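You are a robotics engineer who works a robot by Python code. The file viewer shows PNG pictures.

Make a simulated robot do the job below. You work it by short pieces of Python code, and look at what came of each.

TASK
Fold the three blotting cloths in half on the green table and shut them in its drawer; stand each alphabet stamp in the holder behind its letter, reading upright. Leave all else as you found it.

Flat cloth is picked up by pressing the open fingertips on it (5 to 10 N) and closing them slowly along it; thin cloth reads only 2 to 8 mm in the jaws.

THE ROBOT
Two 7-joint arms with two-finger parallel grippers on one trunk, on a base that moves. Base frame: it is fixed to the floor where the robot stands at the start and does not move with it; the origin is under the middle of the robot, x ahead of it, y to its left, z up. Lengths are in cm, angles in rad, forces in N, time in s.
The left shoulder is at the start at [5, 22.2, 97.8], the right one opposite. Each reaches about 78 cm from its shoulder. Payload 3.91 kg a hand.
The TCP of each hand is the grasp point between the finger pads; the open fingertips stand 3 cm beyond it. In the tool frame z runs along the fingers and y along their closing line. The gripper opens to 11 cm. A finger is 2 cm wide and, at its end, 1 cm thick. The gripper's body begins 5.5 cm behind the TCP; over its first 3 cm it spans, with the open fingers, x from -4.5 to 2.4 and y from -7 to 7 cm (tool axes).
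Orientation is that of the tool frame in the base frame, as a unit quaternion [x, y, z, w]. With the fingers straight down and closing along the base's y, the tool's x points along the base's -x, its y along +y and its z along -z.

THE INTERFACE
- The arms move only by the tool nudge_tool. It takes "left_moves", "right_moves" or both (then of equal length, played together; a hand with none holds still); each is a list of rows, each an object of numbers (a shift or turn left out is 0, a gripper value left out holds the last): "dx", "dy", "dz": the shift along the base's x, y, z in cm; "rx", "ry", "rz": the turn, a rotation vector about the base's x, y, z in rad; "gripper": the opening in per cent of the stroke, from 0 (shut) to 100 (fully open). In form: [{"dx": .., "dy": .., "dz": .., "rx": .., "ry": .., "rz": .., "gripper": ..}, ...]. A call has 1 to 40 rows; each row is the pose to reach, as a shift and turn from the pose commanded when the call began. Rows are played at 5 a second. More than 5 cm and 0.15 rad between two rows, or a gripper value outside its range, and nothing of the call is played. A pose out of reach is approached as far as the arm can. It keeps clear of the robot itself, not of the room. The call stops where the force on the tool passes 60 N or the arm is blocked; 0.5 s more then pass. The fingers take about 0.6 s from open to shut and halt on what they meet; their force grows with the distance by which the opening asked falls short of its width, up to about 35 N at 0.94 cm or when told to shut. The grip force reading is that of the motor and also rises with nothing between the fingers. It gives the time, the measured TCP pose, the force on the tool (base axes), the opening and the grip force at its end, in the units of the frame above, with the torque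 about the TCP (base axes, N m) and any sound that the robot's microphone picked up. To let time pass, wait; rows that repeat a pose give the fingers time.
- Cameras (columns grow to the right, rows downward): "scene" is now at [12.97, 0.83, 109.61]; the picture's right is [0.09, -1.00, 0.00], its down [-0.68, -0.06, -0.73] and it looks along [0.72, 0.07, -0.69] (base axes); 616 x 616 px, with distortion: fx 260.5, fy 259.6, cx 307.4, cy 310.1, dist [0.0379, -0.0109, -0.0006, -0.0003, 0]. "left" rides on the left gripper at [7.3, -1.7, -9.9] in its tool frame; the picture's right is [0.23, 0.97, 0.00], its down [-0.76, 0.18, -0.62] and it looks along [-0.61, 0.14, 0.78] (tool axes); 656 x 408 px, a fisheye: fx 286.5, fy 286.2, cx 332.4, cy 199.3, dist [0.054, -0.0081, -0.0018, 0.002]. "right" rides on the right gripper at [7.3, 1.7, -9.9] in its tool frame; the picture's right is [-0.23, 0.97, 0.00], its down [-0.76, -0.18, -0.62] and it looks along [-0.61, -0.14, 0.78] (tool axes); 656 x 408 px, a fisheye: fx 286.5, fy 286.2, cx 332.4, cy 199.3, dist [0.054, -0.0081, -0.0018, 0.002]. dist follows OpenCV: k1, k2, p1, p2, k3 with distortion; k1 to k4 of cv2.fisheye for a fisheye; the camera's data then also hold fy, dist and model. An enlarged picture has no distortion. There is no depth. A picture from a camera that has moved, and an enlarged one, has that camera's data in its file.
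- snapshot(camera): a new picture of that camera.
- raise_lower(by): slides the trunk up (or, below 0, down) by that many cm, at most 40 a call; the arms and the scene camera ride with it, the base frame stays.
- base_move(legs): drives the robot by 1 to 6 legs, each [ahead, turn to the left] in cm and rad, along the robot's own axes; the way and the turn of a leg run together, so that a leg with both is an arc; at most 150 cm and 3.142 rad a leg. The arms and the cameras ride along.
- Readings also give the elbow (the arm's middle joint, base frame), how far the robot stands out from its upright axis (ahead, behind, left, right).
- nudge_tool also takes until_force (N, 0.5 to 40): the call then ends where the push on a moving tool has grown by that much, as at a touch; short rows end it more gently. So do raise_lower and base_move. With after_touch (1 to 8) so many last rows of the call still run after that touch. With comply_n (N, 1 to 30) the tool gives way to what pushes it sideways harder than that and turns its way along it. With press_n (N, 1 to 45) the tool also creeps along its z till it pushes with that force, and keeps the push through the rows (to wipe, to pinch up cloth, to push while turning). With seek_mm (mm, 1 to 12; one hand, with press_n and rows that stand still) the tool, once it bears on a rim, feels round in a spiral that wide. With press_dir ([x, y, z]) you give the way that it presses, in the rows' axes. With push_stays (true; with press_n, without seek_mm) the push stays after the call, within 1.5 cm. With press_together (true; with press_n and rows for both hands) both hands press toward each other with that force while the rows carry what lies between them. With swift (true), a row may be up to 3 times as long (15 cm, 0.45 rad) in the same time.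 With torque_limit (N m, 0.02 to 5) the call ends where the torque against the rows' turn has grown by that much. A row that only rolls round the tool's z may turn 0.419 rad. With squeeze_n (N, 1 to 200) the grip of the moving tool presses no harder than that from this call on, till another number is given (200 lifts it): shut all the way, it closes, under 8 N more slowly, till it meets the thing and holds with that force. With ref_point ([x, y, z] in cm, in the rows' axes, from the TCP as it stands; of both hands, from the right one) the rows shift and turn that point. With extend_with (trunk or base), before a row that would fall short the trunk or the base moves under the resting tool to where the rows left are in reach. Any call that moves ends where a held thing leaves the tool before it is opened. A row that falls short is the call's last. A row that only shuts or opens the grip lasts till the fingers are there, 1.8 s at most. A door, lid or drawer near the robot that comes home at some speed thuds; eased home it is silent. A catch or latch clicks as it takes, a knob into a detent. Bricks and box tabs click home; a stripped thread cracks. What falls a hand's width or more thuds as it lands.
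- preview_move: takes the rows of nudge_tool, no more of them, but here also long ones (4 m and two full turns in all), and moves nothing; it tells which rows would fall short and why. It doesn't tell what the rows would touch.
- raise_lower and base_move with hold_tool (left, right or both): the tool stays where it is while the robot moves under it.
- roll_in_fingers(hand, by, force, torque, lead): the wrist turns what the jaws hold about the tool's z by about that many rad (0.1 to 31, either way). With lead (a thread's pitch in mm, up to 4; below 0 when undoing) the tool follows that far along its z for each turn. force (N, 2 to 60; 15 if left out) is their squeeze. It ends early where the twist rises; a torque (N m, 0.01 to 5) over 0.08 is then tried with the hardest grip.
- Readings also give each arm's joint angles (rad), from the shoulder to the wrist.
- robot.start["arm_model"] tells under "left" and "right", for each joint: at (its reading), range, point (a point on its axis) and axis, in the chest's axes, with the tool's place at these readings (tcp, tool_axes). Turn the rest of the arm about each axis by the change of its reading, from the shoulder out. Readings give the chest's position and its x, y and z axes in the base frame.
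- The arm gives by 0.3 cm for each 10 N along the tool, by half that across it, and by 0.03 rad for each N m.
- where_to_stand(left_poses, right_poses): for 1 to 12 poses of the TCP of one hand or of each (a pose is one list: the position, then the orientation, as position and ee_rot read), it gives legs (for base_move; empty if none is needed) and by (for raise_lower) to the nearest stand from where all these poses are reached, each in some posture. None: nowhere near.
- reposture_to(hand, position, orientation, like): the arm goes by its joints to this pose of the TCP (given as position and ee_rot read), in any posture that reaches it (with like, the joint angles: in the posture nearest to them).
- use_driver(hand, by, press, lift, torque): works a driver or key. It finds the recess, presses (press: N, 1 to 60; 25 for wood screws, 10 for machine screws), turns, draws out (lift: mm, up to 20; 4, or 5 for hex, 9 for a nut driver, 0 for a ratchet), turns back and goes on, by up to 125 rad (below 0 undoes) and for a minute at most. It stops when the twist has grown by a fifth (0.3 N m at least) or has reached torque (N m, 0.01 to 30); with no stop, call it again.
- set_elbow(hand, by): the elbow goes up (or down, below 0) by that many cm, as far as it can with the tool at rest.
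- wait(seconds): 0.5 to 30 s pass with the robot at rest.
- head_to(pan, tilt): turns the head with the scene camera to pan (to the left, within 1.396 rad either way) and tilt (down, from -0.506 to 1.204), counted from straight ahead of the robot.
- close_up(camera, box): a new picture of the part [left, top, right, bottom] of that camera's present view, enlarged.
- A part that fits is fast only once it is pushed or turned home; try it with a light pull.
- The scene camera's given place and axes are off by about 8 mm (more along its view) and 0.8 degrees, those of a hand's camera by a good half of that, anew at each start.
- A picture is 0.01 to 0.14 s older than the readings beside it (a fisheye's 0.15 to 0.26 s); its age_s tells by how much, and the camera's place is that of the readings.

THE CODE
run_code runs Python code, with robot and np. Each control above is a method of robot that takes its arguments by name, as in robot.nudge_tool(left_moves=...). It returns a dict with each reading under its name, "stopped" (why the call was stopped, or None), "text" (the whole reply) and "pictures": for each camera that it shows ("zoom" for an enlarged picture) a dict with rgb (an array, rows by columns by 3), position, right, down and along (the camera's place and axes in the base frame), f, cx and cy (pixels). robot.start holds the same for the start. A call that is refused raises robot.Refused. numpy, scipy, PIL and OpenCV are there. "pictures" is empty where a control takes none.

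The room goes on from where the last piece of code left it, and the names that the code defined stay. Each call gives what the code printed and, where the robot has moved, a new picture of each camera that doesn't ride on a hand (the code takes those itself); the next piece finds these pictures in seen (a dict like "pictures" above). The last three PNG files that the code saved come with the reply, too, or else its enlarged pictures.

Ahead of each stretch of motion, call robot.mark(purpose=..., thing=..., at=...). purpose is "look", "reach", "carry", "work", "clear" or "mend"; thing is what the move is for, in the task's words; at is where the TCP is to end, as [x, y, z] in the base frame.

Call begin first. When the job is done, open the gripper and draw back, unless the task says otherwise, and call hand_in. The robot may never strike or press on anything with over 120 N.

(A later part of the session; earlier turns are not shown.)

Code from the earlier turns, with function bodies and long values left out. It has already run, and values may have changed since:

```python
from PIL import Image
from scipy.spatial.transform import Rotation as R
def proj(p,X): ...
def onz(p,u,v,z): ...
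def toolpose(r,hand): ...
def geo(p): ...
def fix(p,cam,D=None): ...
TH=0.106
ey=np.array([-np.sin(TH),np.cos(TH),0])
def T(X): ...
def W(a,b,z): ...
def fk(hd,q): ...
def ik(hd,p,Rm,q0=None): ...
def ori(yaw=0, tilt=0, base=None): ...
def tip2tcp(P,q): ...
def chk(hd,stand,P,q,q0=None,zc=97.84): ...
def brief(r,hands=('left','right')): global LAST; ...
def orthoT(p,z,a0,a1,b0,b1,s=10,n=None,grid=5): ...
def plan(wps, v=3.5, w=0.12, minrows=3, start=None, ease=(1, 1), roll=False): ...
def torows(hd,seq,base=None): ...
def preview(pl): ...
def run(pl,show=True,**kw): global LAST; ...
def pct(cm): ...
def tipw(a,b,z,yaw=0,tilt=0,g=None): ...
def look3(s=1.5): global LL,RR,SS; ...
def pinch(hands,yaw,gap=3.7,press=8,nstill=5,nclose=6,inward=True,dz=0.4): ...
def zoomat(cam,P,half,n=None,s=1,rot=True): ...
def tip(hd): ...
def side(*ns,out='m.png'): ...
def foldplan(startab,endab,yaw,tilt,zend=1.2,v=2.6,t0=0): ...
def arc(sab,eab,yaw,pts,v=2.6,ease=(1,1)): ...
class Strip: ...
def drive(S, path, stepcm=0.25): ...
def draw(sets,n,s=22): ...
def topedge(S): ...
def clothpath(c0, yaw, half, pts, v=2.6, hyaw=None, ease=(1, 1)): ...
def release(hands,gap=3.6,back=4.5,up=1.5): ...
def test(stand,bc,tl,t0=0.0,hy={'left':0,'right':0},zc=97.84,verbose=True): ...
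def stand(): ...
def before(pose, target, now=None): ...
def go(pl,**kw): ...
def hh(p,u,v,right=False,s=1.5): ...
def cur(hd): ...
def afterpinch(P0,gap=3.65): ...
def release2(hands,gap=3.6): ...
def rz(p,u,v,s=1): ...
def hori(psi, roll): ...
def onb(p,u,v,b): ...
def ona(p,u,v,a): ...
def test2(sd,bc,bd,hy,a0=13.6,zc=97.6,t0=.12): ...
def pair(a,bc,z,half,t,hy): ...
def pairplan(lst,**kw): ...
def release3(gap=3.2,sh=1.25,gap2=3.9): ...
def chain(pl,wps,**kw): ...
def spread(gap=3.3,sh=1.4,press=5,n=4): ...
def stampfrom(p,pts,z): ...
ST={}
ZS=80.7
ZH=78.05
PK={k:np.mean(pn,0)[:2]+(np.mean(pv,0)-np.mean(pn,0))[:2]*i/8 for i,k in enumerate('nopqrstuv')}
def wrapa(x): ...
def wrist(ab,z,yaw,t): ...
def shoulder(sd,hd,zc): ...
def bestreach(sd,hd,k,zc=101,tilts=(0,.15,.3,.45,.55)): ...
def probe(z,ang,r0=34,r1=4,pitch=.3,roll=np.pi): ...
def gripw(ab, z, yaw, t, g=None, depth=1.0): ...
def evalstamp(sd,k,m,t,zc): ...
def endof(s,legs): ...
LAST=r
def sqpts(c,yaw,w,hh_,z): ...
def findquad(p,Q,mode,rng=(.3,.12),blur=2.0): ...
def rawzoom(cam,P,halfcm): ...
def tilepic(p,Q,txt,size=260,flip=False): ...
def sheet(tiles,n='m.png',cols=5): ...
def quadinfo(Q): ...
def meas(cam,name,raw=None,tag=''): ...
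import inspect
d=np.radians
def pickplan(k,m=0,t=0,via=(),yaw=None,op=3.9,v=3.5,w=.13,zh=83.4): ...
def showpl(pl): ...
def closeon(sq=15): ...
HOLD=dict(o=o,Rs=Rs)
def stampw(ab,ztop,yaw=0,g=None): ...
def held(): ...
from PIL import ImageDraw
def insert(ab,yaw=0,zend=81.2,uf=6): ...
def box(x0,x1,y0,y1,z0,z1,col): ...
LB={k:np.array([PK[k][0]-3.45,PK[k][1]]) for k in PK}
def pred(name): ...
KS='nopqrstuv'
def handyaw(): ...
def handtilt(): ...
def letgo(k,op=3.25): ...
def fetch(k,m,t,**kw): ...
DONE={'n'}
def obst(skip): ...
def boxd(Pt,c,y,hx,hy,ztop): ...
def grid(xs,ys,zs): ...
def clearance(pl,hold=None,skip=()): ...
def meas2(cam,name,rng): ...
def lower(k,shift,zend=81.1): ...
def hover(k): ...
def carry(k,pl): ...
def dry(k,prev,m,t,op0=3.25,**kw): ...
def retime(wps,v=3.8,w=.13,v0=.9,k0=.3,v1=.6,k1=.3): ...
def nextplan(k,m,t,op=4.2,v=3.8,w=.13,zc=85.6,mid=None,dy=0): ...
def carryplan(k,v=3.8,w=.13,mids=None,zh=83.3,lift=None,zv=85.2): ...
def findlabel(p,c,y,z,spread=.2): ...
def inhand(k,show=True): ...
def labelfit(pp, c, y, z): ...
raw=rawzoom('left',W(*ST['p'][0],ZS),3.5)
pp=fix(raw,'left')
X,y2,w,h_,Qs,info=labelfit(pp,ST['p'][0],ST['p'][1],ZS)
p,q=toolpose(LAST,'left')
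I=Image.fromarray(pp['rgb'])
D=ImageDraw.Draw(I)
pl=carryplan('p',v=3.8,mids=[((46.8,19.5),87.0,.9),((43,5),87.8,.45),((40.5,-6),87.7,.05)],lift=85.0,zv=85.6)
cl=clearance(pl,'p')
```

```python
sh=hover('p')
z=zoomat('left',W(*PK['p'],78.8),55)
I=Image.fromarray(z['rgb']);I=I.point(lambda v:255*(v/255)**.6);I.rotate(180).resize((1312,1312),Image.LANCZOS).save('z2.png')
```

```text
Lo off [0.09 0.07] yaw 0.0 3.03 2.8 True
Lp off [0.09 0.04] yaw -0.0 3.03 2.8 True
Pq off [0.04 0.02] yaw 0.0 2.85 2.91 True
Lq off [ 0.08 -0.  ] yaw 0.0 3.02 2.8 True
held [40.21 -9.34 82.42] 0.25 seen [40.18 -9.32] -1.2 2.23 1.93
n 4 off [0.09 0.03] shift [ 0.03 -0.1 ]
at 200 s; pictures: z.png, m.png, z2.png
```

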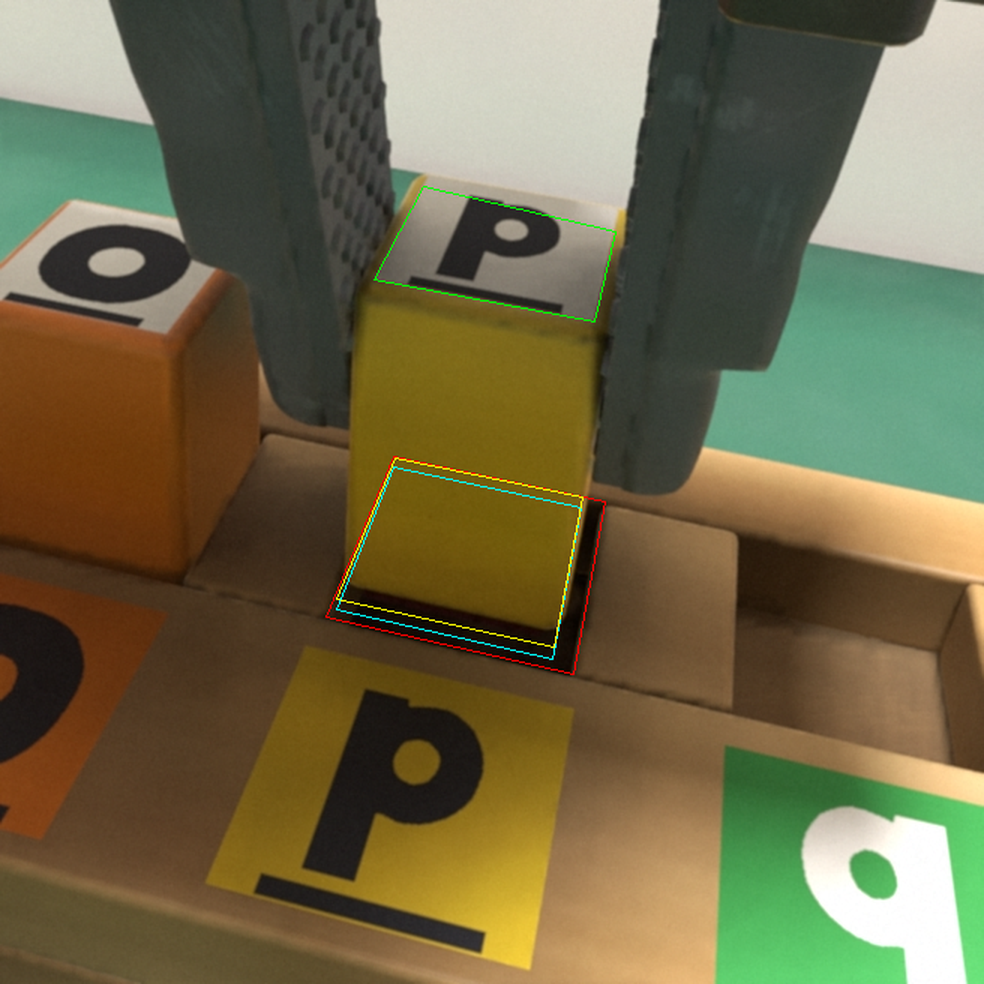

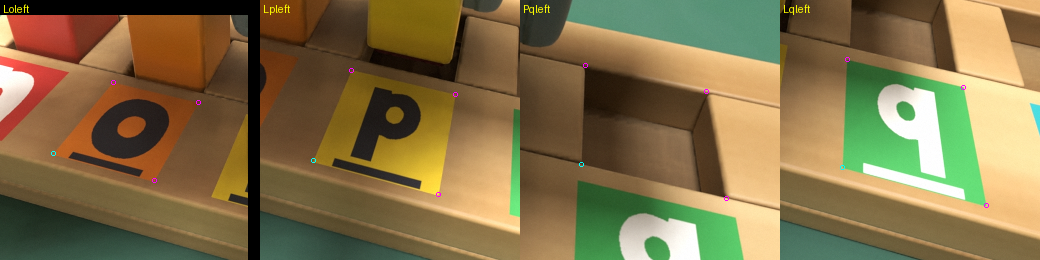

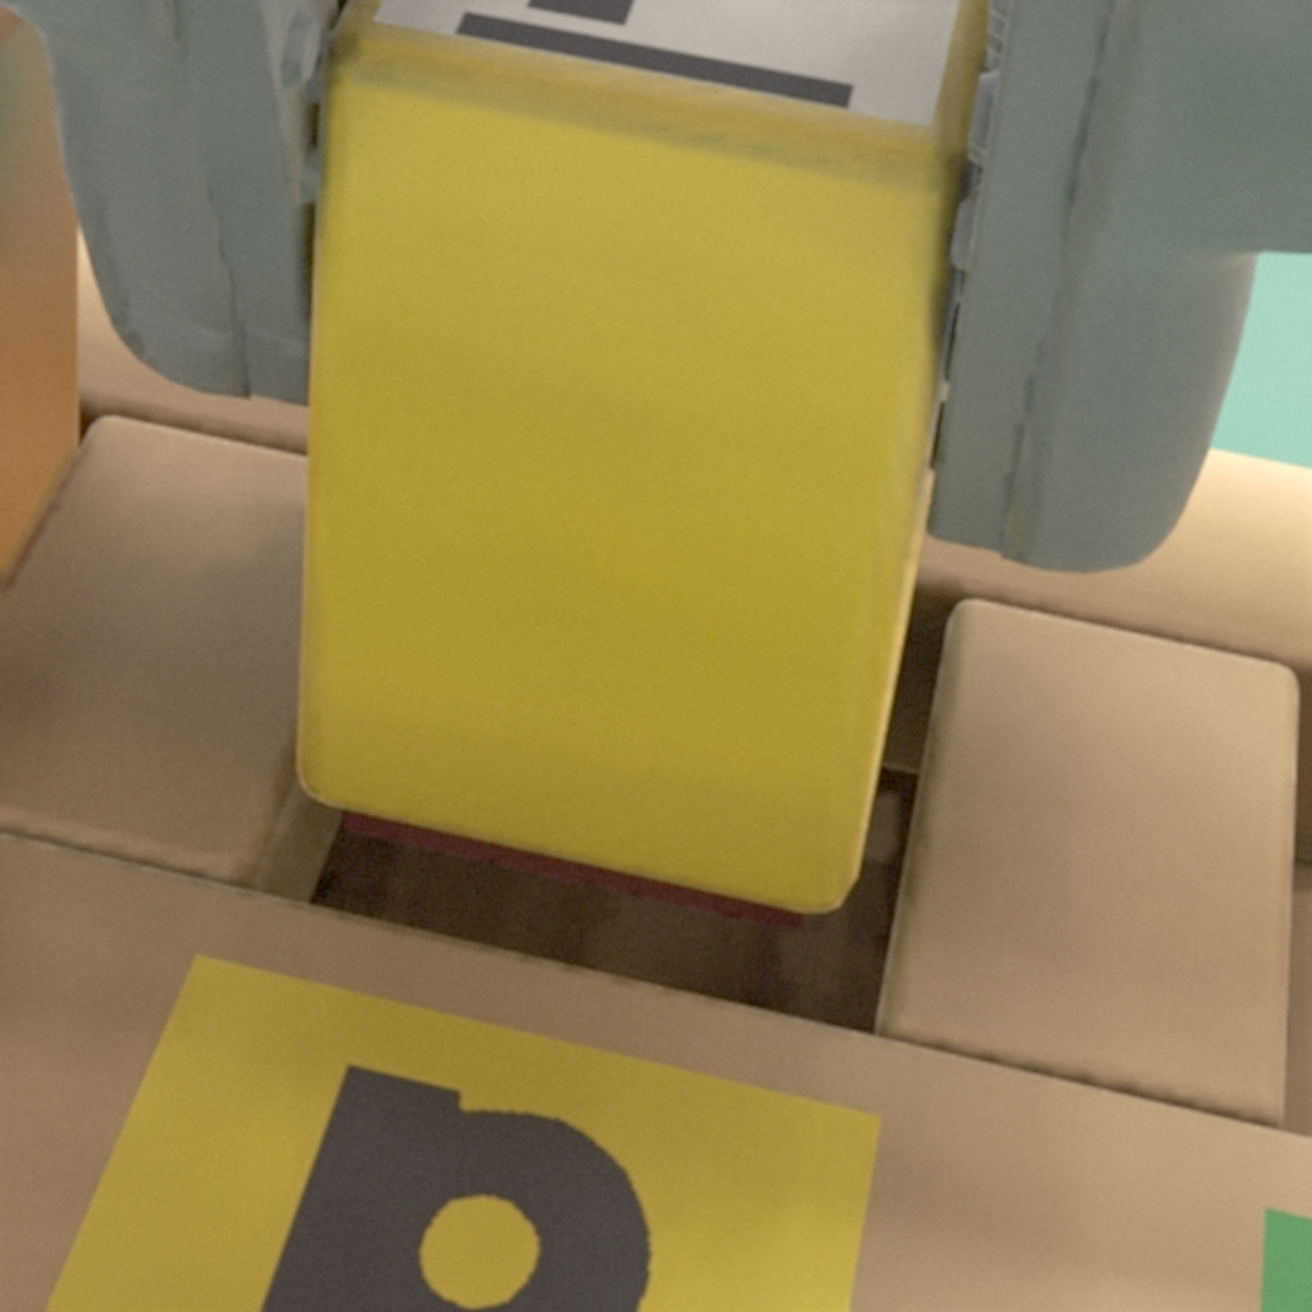

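```python
N=z['rgb'].shape[0];f=lambda u,v:((1312-u)*z['rgb'].shape[1]/1312-.5,(1312-v)*N/1312-.5)
for nm,pts,zz in [('foot front',[(340,808),(800,908)],78.15),('foot sides',[(298,770),(862,860)],78.25),('pocket front',[(256,888),(878,1033)],78.08),('rubber',[(343,832),(800,925)],77.7),('label front',[(374,22),(930,125)],82.5),('pocket back',[(950,605)],78.08)]:
    print(nm,[np.round(T(onz(z,*f(*x),zz)),2) for x in pts])
```

```text
foot front [array([39.21, -8.28, 78.15]), array([ 39.24, -10.41,  78.15])]
foot sides [array([39.28, -8.05, 78.25]), array([ 39.5 , -10.64,  78.25])]
pocket front [array([38.72, -8.04, 78.08]), array([ 38.72, -10.85,  78.08])]
rubber [array([39.48, -8.23, 77.7 ]), array([ 39.55, -10.41,  77.7 ])]
label front [array([39.08, -8.25, 82.5 ]), array([ 39.11, -10.43,  82.5 ])]
pocket back [array([ 41.46, -10.83,  78.08])]
at 200 s; pictures: none, as the robot has not moved
```

```python
p,q=toolpose(LAST,'left');HOLD['Rs']=q.inv()*R.from_rotvec(-.045*ey)*q*HOLD['Rs']
c,y=held();ab=c[:2]+[-.09,-.07]
robot.mark(purpose='mend',thing='alphabet stamp p',at=[float(x) for x in stampw(ab,81.4)[0]])
pl={'left':[stampw(ab,zz,0,0.0) for zz in (c[2]+.05,c[2]-.2,c[2]-.6,c[2]-.95,81.15)]}
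r=run(pl,until_force=6);print(held());look3()
z=zoomat('left',W(*PK['p'],79.8),100,'z.png',1.3);z2=zoomat('scene',W(*PK['p'],80),32,'z2.png',1.3)
```

```text
t 201.2 stopped None
left tcpT [39.34 -9.44 82.11] tipT [40.38 -9.46 79.3 ] F [0.8, -0.7, 1.4] gap 2.52 gf 13.7 q [ 1.39  1.49 -1.29  1.82  1.27 -1.5   1.08]
chestT [-24.52 -16.43  97.19] phi -0.747 [39.41, -12.59, -0.648]
(array([40.1 , -9.46, 81.32]), np.float64(0.004897618497018197))
at 201 s; pictures: scene, h.png, z.png, z2.png
```

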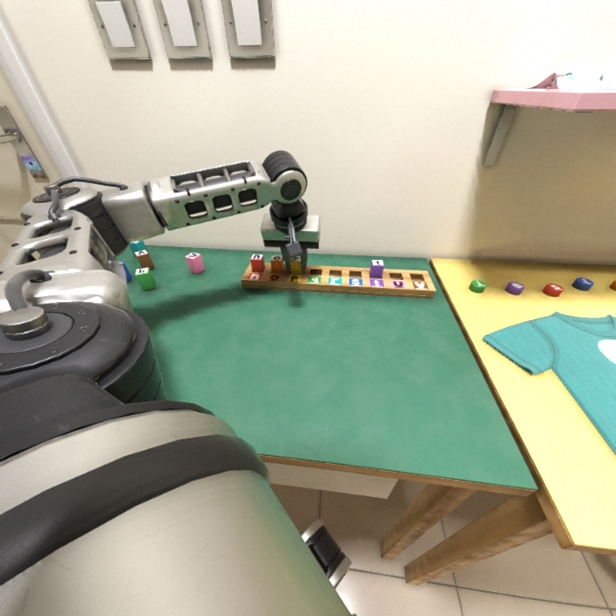

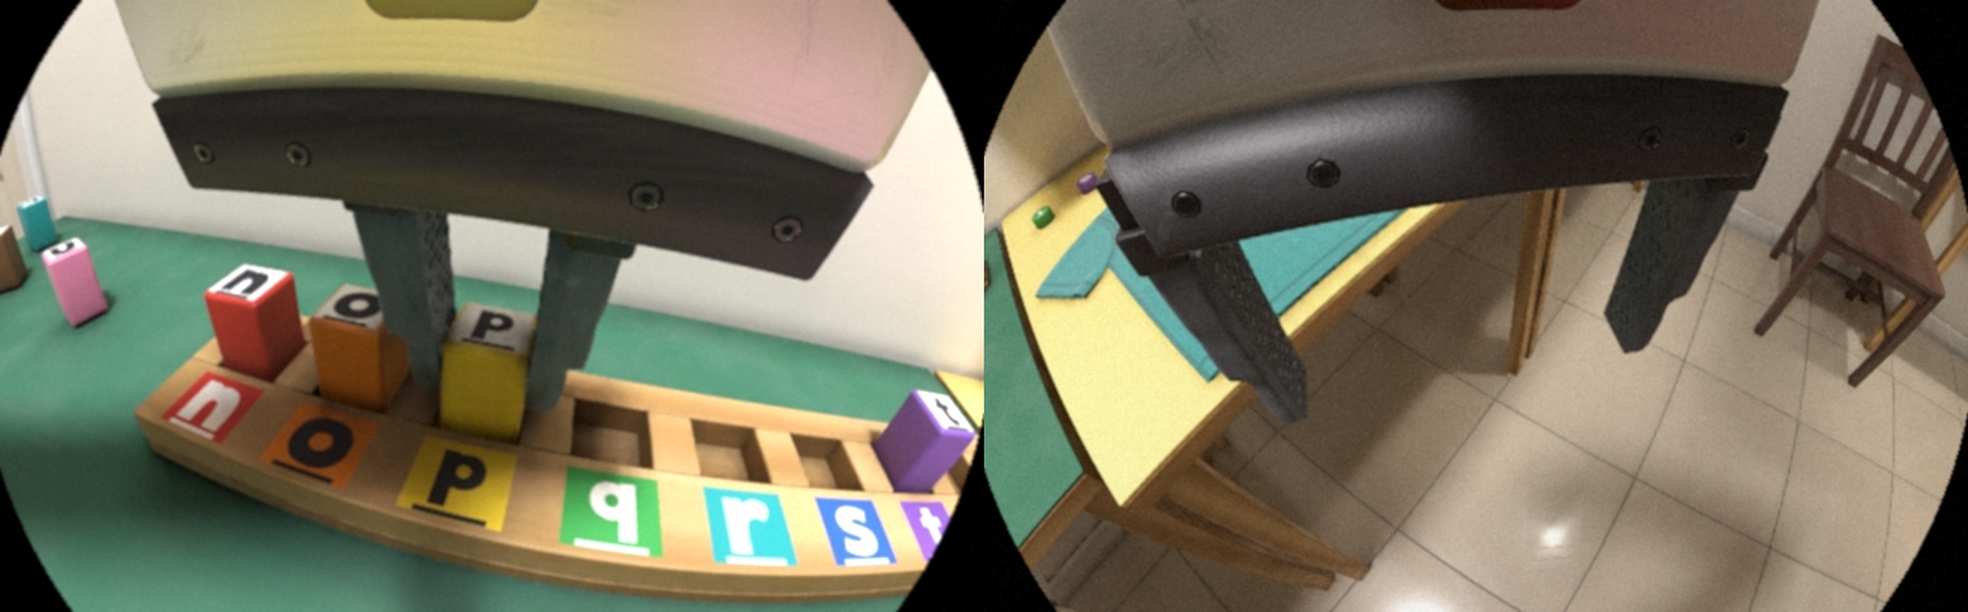

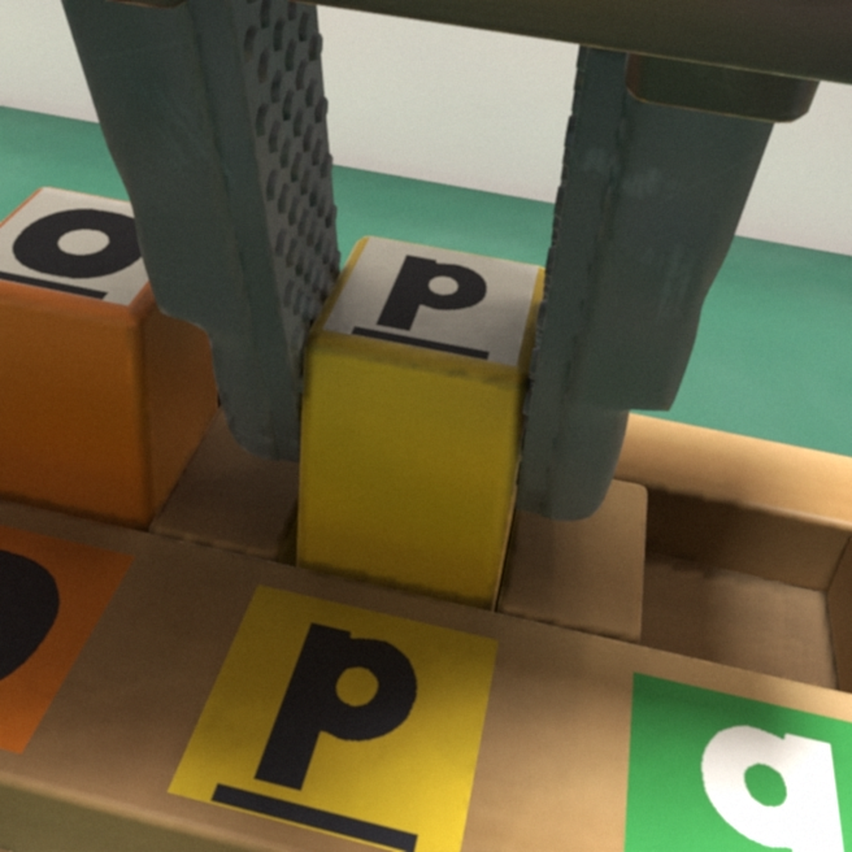

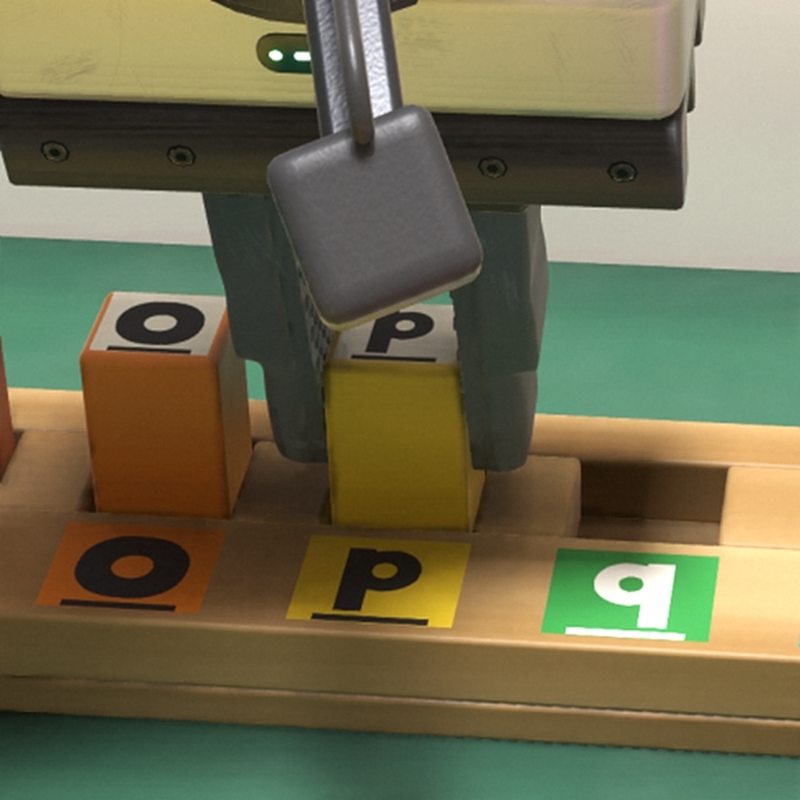

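```python
DONE.add('p')
ST['r']=(np.array([46.47,33.98]),d(-5.4));ST['v']=(np.array([40.47,28.54]),d(-134.2))
for t in (.45,.5,.55):
    pl=nextplan('r',0,t,v=4,zc=86);print(t,preview(pl))
dry('r','p',0,.52,op0=3.0,v=4,zc=86)
```

```text
0.45 every row is in reach
0.5 every row is in reach
0.55 every row is in reach
[40.38 -9.46 80.47] 0.0 27.3
[40.38 -9.46 82.11] 0.0 27.3
[40.61 -7.98 83.78] -0.0 31.1
[41.06 -4.94 84.9 ] -0.01 37.0
[41.65 -1.08 85.08] -0.02 38.2
[42.24  2.78 85.1 ] -0.03 38.2
[42.83  6.65 85.11] -0.04 38.2
[43.41 10.52 85.12] -0.04 38.2
[44.   14.39 85.13] -0.05 38.2
[44.58 18.25 85.13] -0.06 38.2
[45.17 22.12 85.13] -0.07 38.2
[45.76 25.98 85.13] -0.08 38.2
[46.33 29.74 84.9 ] -0.09 38.2
[46.74 32.47 83.91] -0.09 38.2
[46.96 33.92 82.46] -0.09 38.2
[46.96 33.93 80.91] -0.09 38.2
[46.96 33.93 79.79] -0.09 38.2
[46.96 33.93 78.98] -0.09 38.2
{'o': (np.float64(0.24), 0), 'holder': (np.float64(1.12), 0), 'v': (np.float64(2.76), 17), 'n': (np.float64(3.06), 3)} (np.float64(0.84), 17) (np.float64(0.23), 1)
every row is in reach
at 201 s; pictures: scene
```

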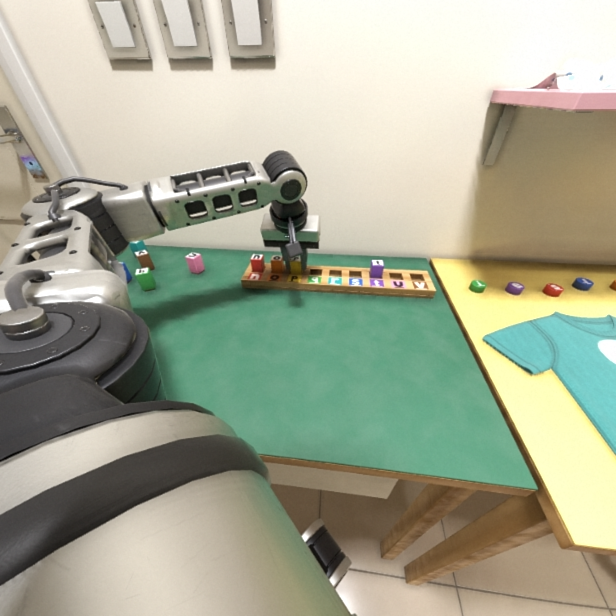

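```python
src=inspect.getsource(nextplan).replace("(p+[0,0,2.8],q,g0)","(p+[0,0,2.9+t0],q,g0)").replace("gripw(B,83.2,y1","gripw(B,83.2+t*.6,y1");exec(src)
letgo('p',3.0);fetch('r',0,.48,v=4,zc=86)
meas('scene','Hp');meas('scene','Ho')
raw=rawzoom('left',W(*ST['r'][0],79.5),4.2);pp=fix(raw,'left')
X,y2,w,h_,Qs,info=labelfit(pp,ST['r'][0],ST['r'][1],ZS);print(X,np.degrees(y2),w,h_,info)
p,q=toolpose(LAST,'left');print(q.inv().apply(W(*X)-p),q.inv().apply(np.array(raw['position'])-p))
I=Image.fromarray(pp['rgb']);D=ImageDraw.Draw(I)
for Q_,col in [(Qs,'lime'),(sqpts(X[:2],y2,2.52,2.52,X[2]-4.2),'red')]:
    uv=proj(pp,Q_);D.line([tuple(x) for x in uv]+[tuple(uv[0])],fill=col)
I.rotate(180).resize((1312,1312),Image.LANCZOS).save('z.png')
```

```text
t 201.8 stopped None
left tcpT [39.33 -9.46 81.94] tipT [40.38 -9.47 79.13] F [-0.6, -0.6, -0.5] gap 3.02 gf 0.2 q [ 1.39  1.49 -1.29  1.83  1.27 -1.5   1.08]
chestT [-24.48 -16.43  97.19] phi -0.748 [39.42, -12.59, -0.648]
t 205.8 stopped None
left tcpT [45.54 34.15 81.59] tipT [46.91 34.02 78.92] F [0.4, 0.1, 1.0] gap 4.05 gf 0.0 q [ 1.57  1.76 -1.49  0.56  1.76 -1.21 -0.59]
chestT [-24.48 -16.43  97.27] phi -0.747 [39.42, -12.59, -0.648]
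label [46.4  34.08] -8.4 2.05 1.98 [ 0.2 19.5  0.1 13.9] in tool [-0.35  0.02  1.18]
t 206.9 stopped None
left tcpT [45.52 34.11 81.6 ] tipT [46.89 33.99 78.93] F [0.6, 0.2, -0.4] gap 2.52 gf 12.8 q [ 1.57  1.76 -1.49  0.57  1.76 -1.2  -0.59]
chestT [-24.49 -16.43  97.27] phi -0.748 [39.41, -12.59, -0.648]
label [46.44 33.99] -4.7 2.18 2.27 [ 6.1 17.   6.8 15. ] in tool [-0.41 -0.03  1.22]
held (array([46.44, 33.99, 80.7 ]), np.float64(-0.081906003343021)) hand yaw -5.435617606871349
scene  Hp [40.   -9.52] 0.0 2.21 2.06 [np.float64(10.1), np.float64(23.2), np.float64(13.0), np.float64(24.6)]
scene  Ho [39.9 -5. ] -0.0 2.21 2.25 [np.float64(10.4), np.float64(29.9), np.float64(12.0), np.float64(30.2)]
[46.52 34.   80.66] -4.698912617245443 2.1803107702322264 2.288674518773537 [np.float64(5.7), np.float64(16.3), np.float64(6.1), np.float64(14.3)]
[-0.46 -0.02  1.3 ] [ 7.34 -1.61 -9.82]
at 207 s; pictures: scene, h.png, m.png, z.png
```

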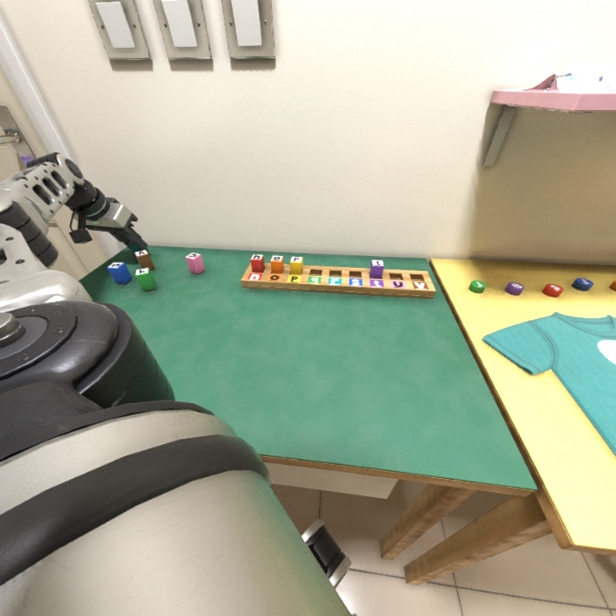

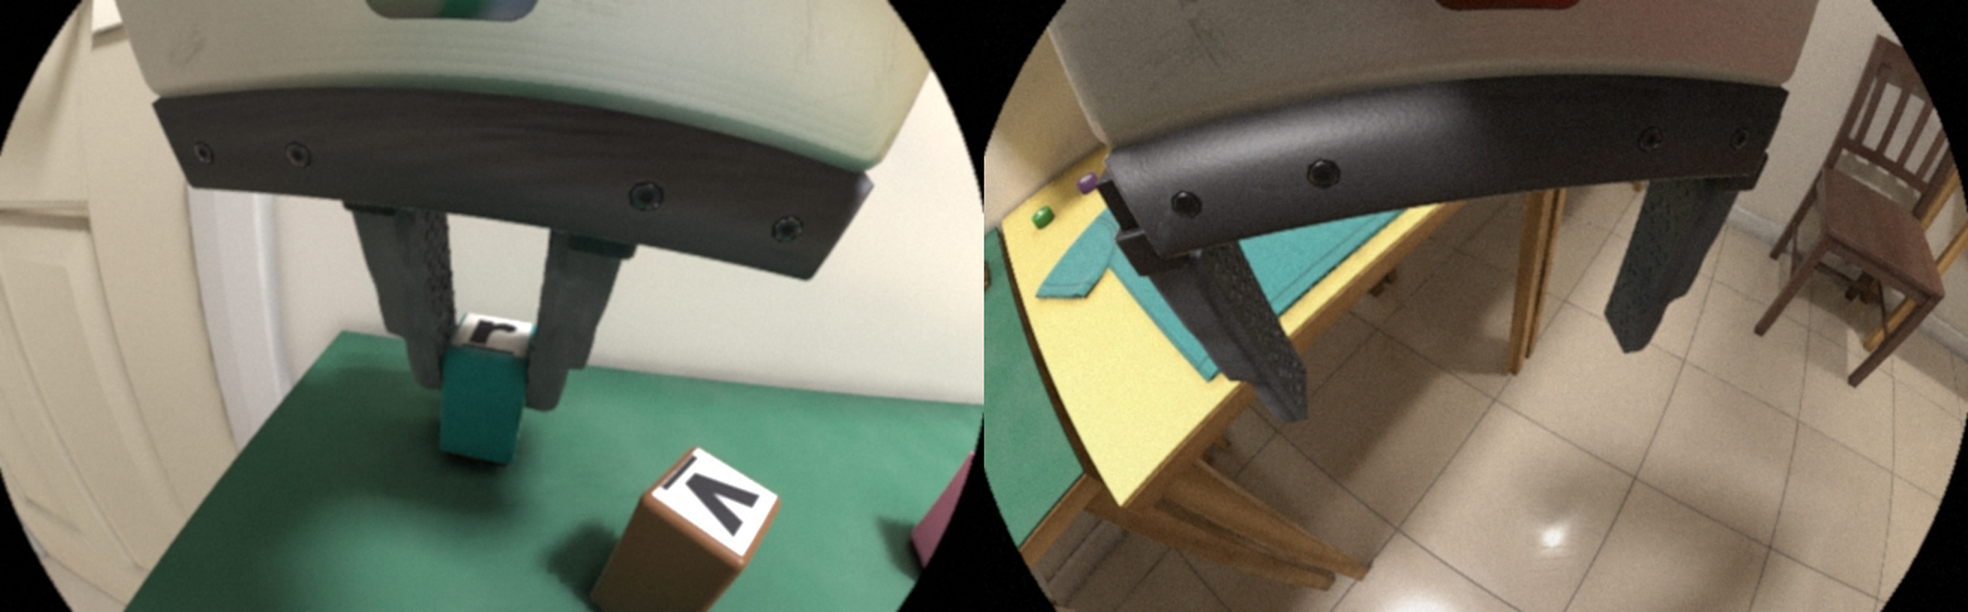

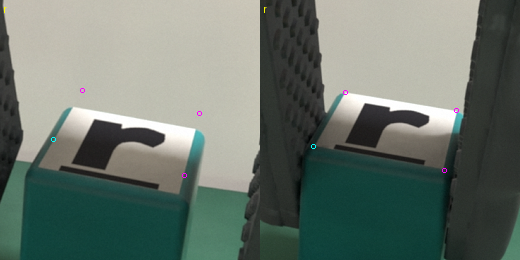

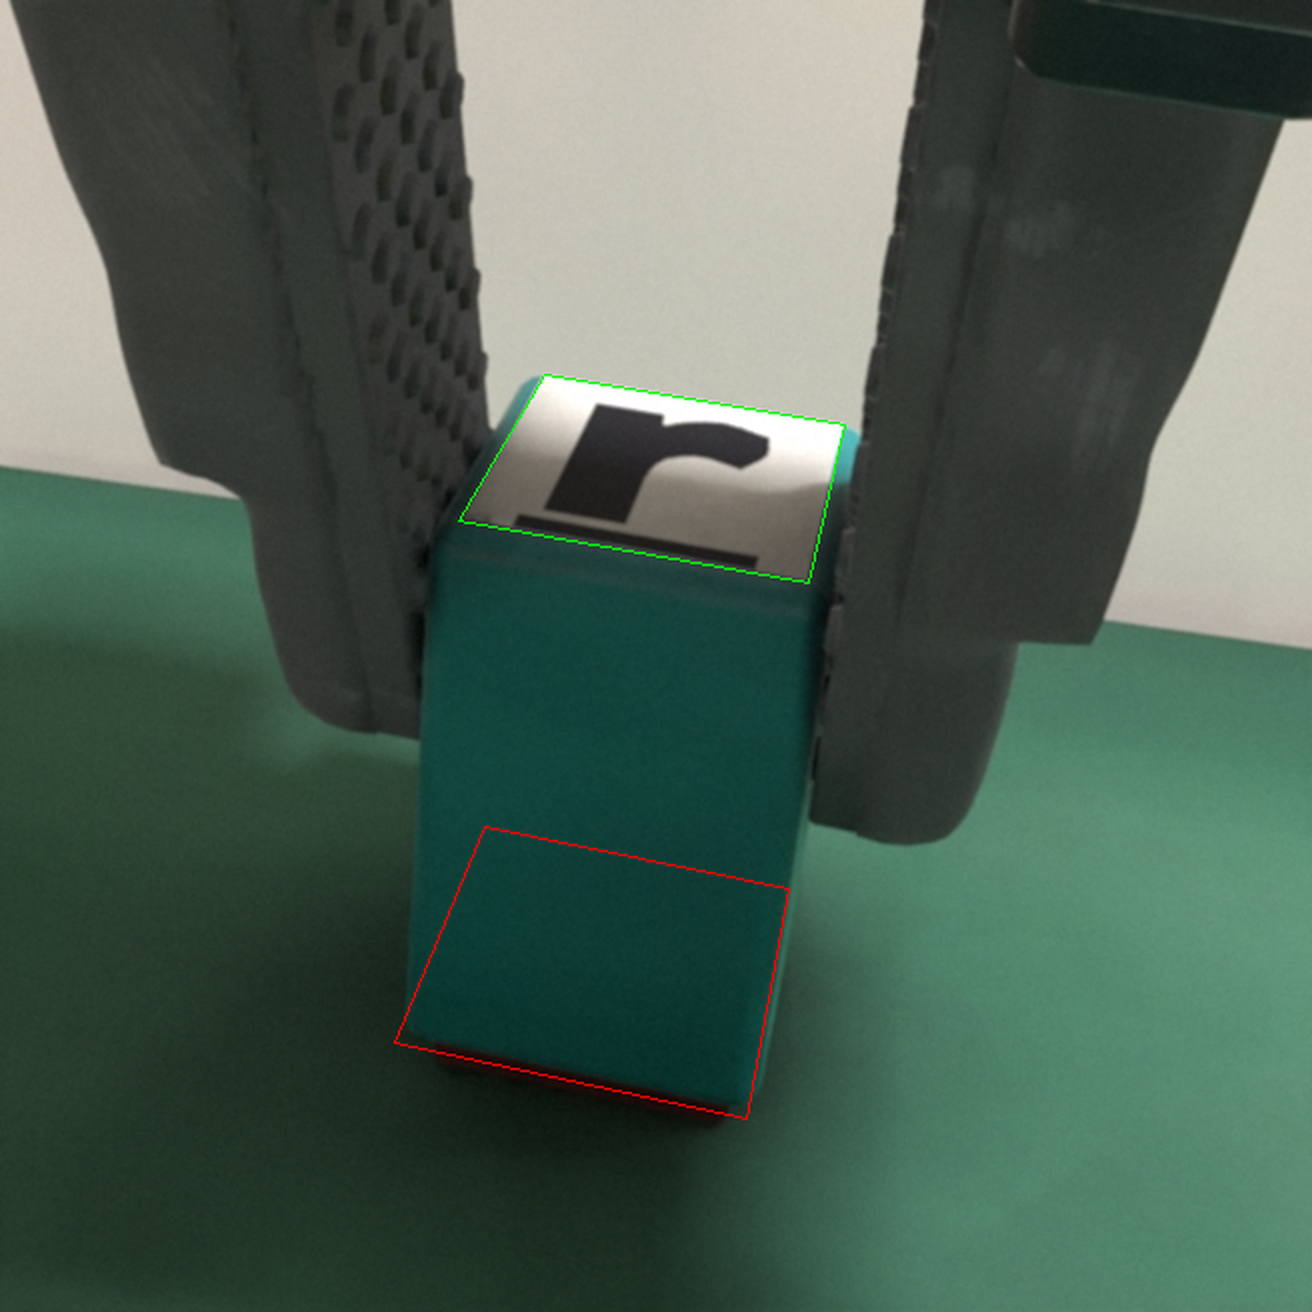

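```python
s=robot.snapshot(camera='left');print(s['text'],s['taken'],{k:v for k,v in s['pictures']['left'].items() if k!='rgb'})
import time;time.sleep(.5)
s=robot.snapshot(camera='left');print(s['text'],s['taken'],s['pictures']['left'].get('age_s'))
print(LAST['time'])
```

```text
taken  {'position': array([92.69, 43.2 , 86.95]), 'right': array([-0.21,  0.97, -0.1 ]), 'down': array([0.39, 0.18, 0.9 ]), 'along': array([ 0.9 ,  0.15, -0.42]), 'f': 286.5, 'cx': 332.4, 'cy': 199.3, 'fy': 286.2, 'dist': array([ 0.05, -0.01, -0.  ,  0.  ]), 'model': 'fisheye', 'age_s': 0.19}
taken  0.19
206.9
at 207 s; pictures: none, as the robot has not moved
```

```python
def squareup(k):
    p,q=toolpose(LAST,'left');hy=handyaw();yw=hy+np.round(wrapa(ST[k][1]-hy)/(np.pi/2))*np.pi/2
    HOLD['Rs']=q.inv()*R.from_rotvec([0,0,TH+yw])
HOLD['o']=np.array([-.43,-.02,1.25]);squareup('r')
exec(inspect.getsource(carryplan).replace("v1=.7,k1=.35","v1=.15,k1=.75"))
def hover(k):
    look3();i=KS.index(k);tl=[];ms=[]
    for j in range(max(0,i-2),min(9,i+3)):
        kk=KS[j]
        for nm in (['P'+kk] if (kk not in DONE and kk!=k and abs(j-i)<2) else [])+['L'+kk]:
            m=meas2('left',nm,(.22,.08))
            if m is None: continue
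            o_=m['off'].copy()
            if nm[0]=='P': ok=abs(m['w']-2.86)<.07 and abs(m['h']-2.88)<.07 and abs(m['yaw'])<.015
            else: ok=abs(m['w']-3)<.07 and 2.5<m['h']<2.87 and abs(m['yaw'])<.015;o_[0]+=(m['h']-2.8)/2
            print(nm,'off',o_,'yaw',round(np.degrees(m['yaw']),1),round(m['w'],2),round(m['h'],2),ok);tl.append(m['tile'])
            if ok and nm[0]=='L': ms.append((LB[kk],o_,m['w']))
    c,y=held();z=zoomat('left',W(*PK[k],79.8),100);C=T(np.array(z['position']))
    Q,c2,y2,w,h_,info=findlabel(z,c,y,c[2],.12);print('held',c,round(np.degrees(y),2),'seen',c2,round(np.degrees(y2),2),round(w,2),round(h_,2))
    off=np.zeros(2);sc=1
    if ms:
        X=np.array([m[0] for m in ms]);O_=np.array([m[1] for m in ms])
        sc=1+np.polyfit(X[:,1],O_[:,1],1)[0] if len(ms)>1 else ms[0][2]/3
        off=np.mean(C[:2]+(X+O_-C[:2])/sc-X,0)
    zh=C[2]+(ZH-C[2])/sc
    I=Image.fromarray(z['rgb']);I=I.point(lambda v:255*(v/255)**.75).rotate(180).resize((1312,1312),Image.LANCZOS);D=ImageDraw.Draw(I);n=z['rgb'].shape[0]
    for Q_,col in [(sqpts(c[:2],y,2.52,2.52,zh),'cyan'),(sqpts(c[:2],y,2.2,2.2,c[2]),'lime'),(sqpts(PK[k]+off,0,2.87,2.87,zh),'red'),(sqpts(c[:2],y,2.52,2.52,c[2]-4.12),'yellow')]:
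        uv=1312-(proj(z,Q_)+.5)*1312/n;D.line([tuple(x) for x in uv]+[tuple(uv[0])],fill=col)
    I.save('z.png');sheet(tl)
    sh=PK[k]+off-c2;print('n',len(ms),'scale',round(sc,4),'off',off,'shift',sh,'by pose',PK[k]+off-c[:2],'pose-plan',c[:2]-PK[k]);return sh
pl=carryplan('r',v=3.9,mids=[((45.6,28.5),86.8,.9),((43,8),87.8,.45),((40.5,-13),87.2,.05)],lift=84.6,zv=85.2);showpl(pl);cl=clearance(pl,'r');print(cl)
assert min(v[0] for k,v in cl.items() if k!='holder')>.8
sh=carry('r',pl)
z2=zoomat('scene',W(*PK['r'],80),30,'z2.png',1.5)
```

```text
[46.89 33.99 80.16] -0.09 0.0
[46.84 33.7  81.94] -0.09 0.0
[46.57 32.03 83.93] -0.09 0.0
[46.03 28.53 85.04] -0.09 0.0
[45.5  24.72 85.41] -0.08 0.0
[45.   20.89 85.68] -0.07 0.0
[44.52 17.06 85.87] -0.06 0.0
[44.06 13.22 85.99] -0.05 0.0
[43.59  9.39 86.04] -0.05 0.0
[43.11  5.55 86.04] -0.04 0.0
[42.61  1.71 86.  ] -0.03 0.0
[42.11 -2.12 85.92] -0.02 0.0
[41.63 -5.95 85.8 ] -0.02 0.0
[41.21 -9.8  85.63] -0.01 0.0
[ 40.87 -13.64  85.39] -0.0 0.0
[ 40.64 -17.24  84.57] -0.0 0.0
[ 40.56 -18.63  83.24] 0.0 0.0
[ 40.56 -18.63  82.24] 0.0 0.0
[ 40.56 -18.63  81.77] 0.0 0.0
[ 40.56 -18.63  81.55] 0.0 0.0
{'holder': (np.float64(0.5), 19), 'p': (np.float64(1.11), 14), 'o': (np.float64(1.36), 13), 'n': (np.float64(1.53), 12), 'u': (np.float64(2.28), 6), 'v': (np.float64(2.42), 3)}
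t 211.4 stopped None
left tcpT [ 39.19 -18.67  84.29] tipT [ 40.57 -18.67  81.62] F [0.6, 0.8, 1.0] gap 2.52 gf 13.3 q [ 1.42  1.22 -1.25  1.81  1.1  -1.62  1.26]
chestT [-24.48 -16.43  97.2 ] phi -0.748 [39.41, -12.59, -0.648]
Lp off [0.07 0.14] yaw -0.0 3.04 2.79 True
Pq off [0.01 0.05] yaw 0.2 2.85 2.9 True
Lq off [0.06 0.09] yaw 0.0 3.02 2.79 True
Lr off [0.05 0.06] yaw 0.0 3.02 2.79 True
Ps off [-0.    0.05] yaw -0.1 2.84 2.89 True
Ls off [0.05 0.03] yaw -0.1 3.02 2.8 True
Lt off [0.04 0.  ] yaw -0.0 3.01 2.8 True
held [ 40.14 -18.69  83.38] -0.29 seen [ 40.  -18.7] -0.43 2.19 2.0
n 5 scale 1.0075 off [-0.01  0.05] shift [0.12 0.09] by pose [-0.02  0.09] pose-plan [ 0.01 -0.03]
at 211 s; pictures: scene, z.png, m.png, z2.png
```

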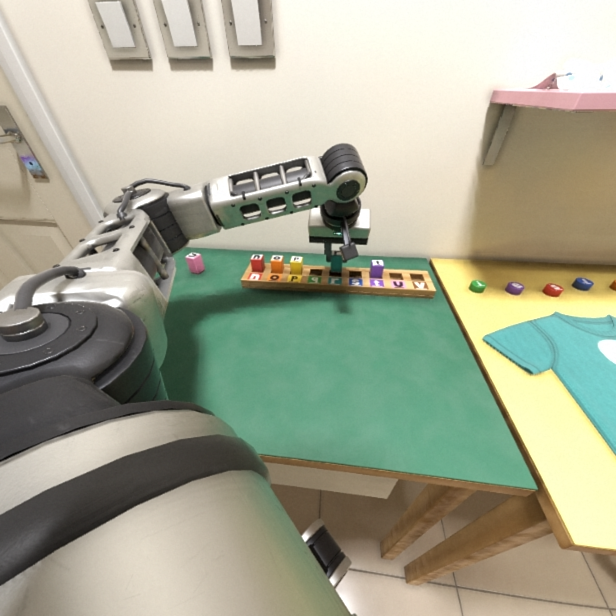

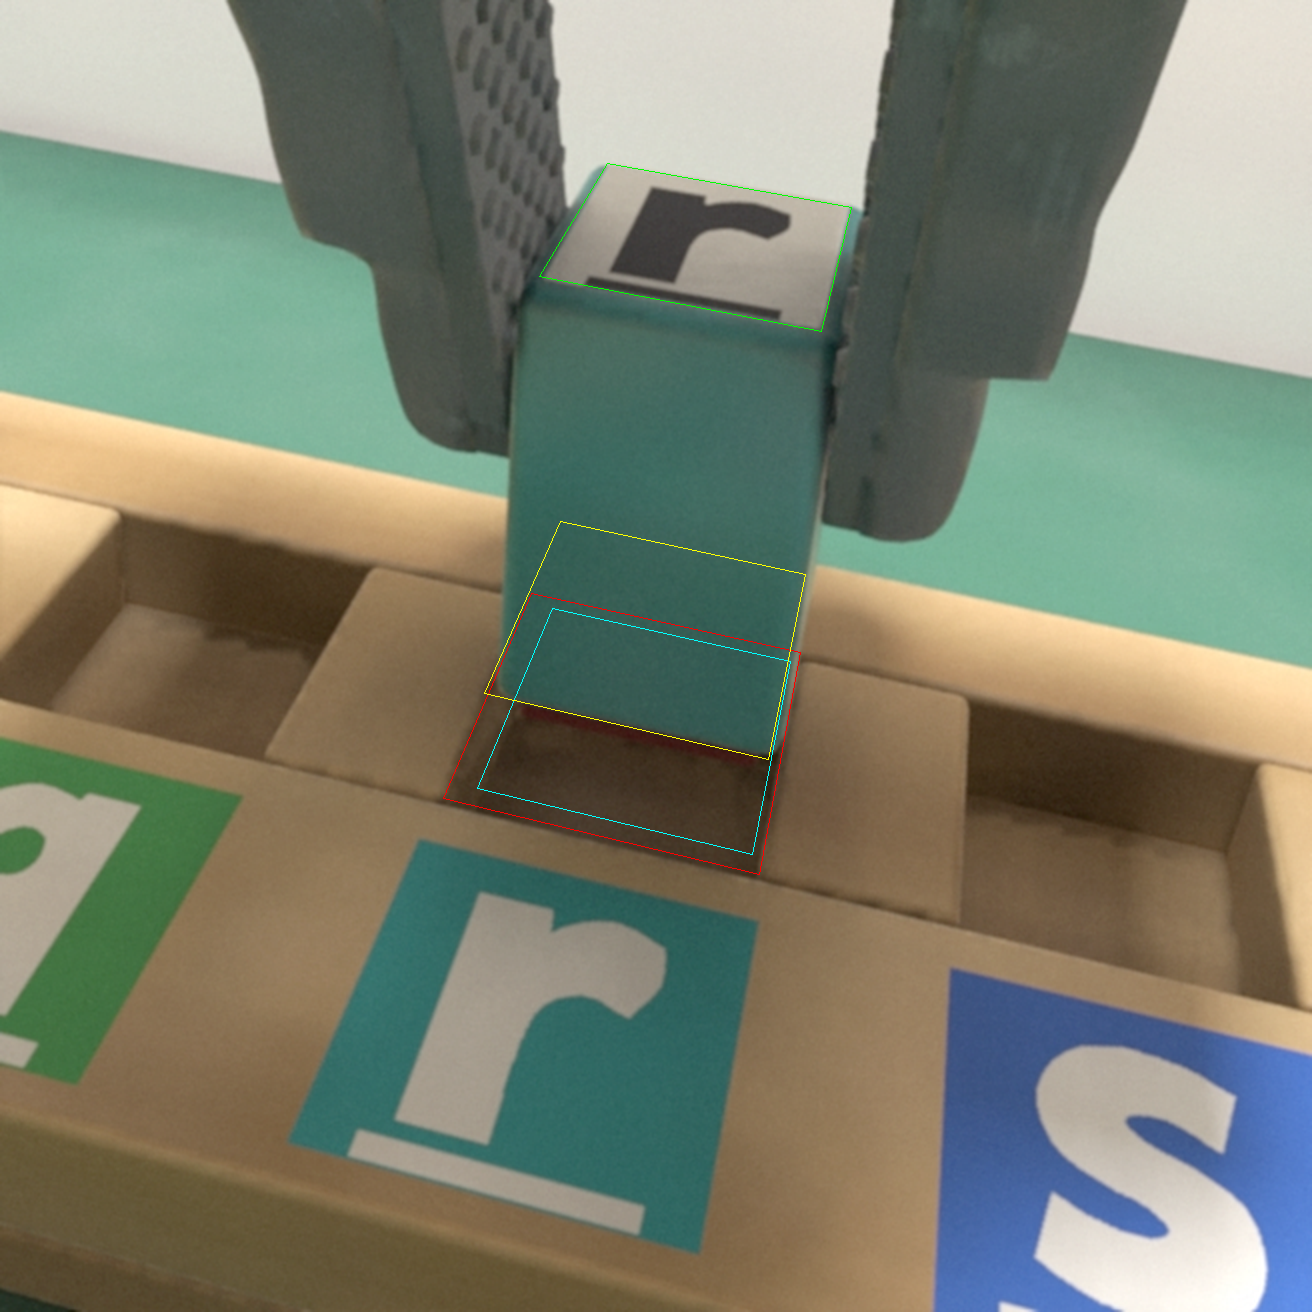

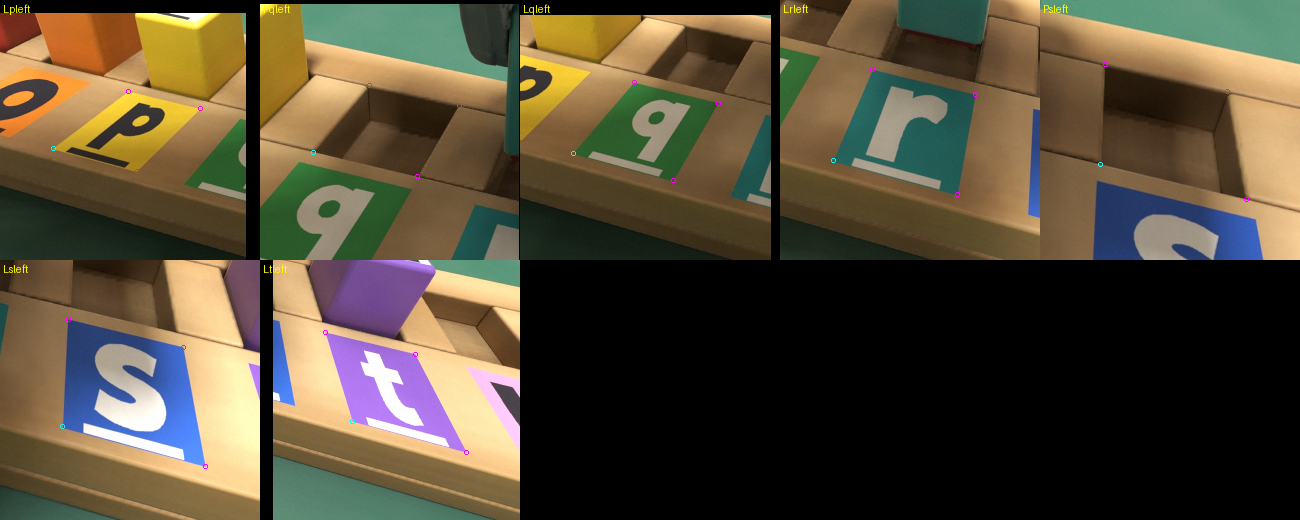

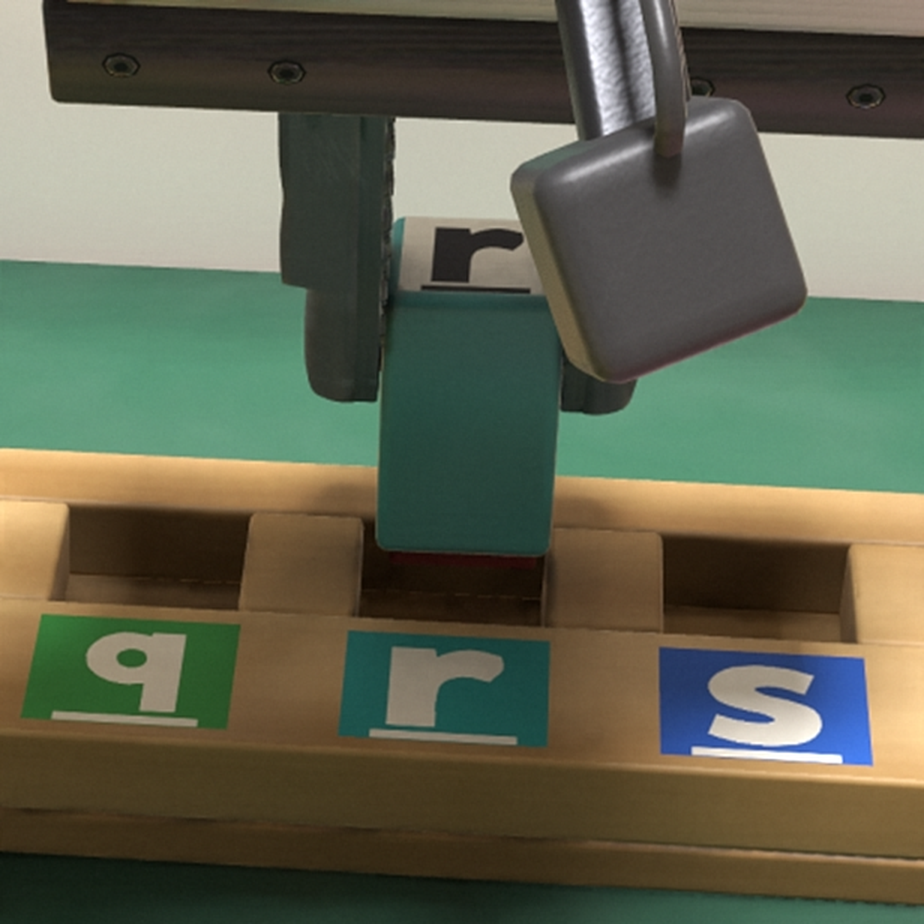

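```python
r=lower('r',(-.03,.08),zend=81.2)
```

```text
t 212.8 stopped stopped in row 5 (left hand): the force on the tool changed by as much as was asked; the commanded pose now lies on the row's line, as far along as the tool got
left tcpT [ 39.13 -18.65  83.35] tipT [ 40.5  -18.62  80.68] F [0.5, 2.0, -2.1] gap 2.52 gf 13.5 q [ 1.4   1.22 -1.25  1.81  1.09 -1.61  1.28]
chestT [-24.49 -16.44  97.19] phi -0.748 [39.42, -12.59, -0.648]
held (array([ 40.08, -18.66,  82.43]), np.float64(0.0031218548303360016))
at 213 s; pictures: scene, h.png, z.png, z2.png
```

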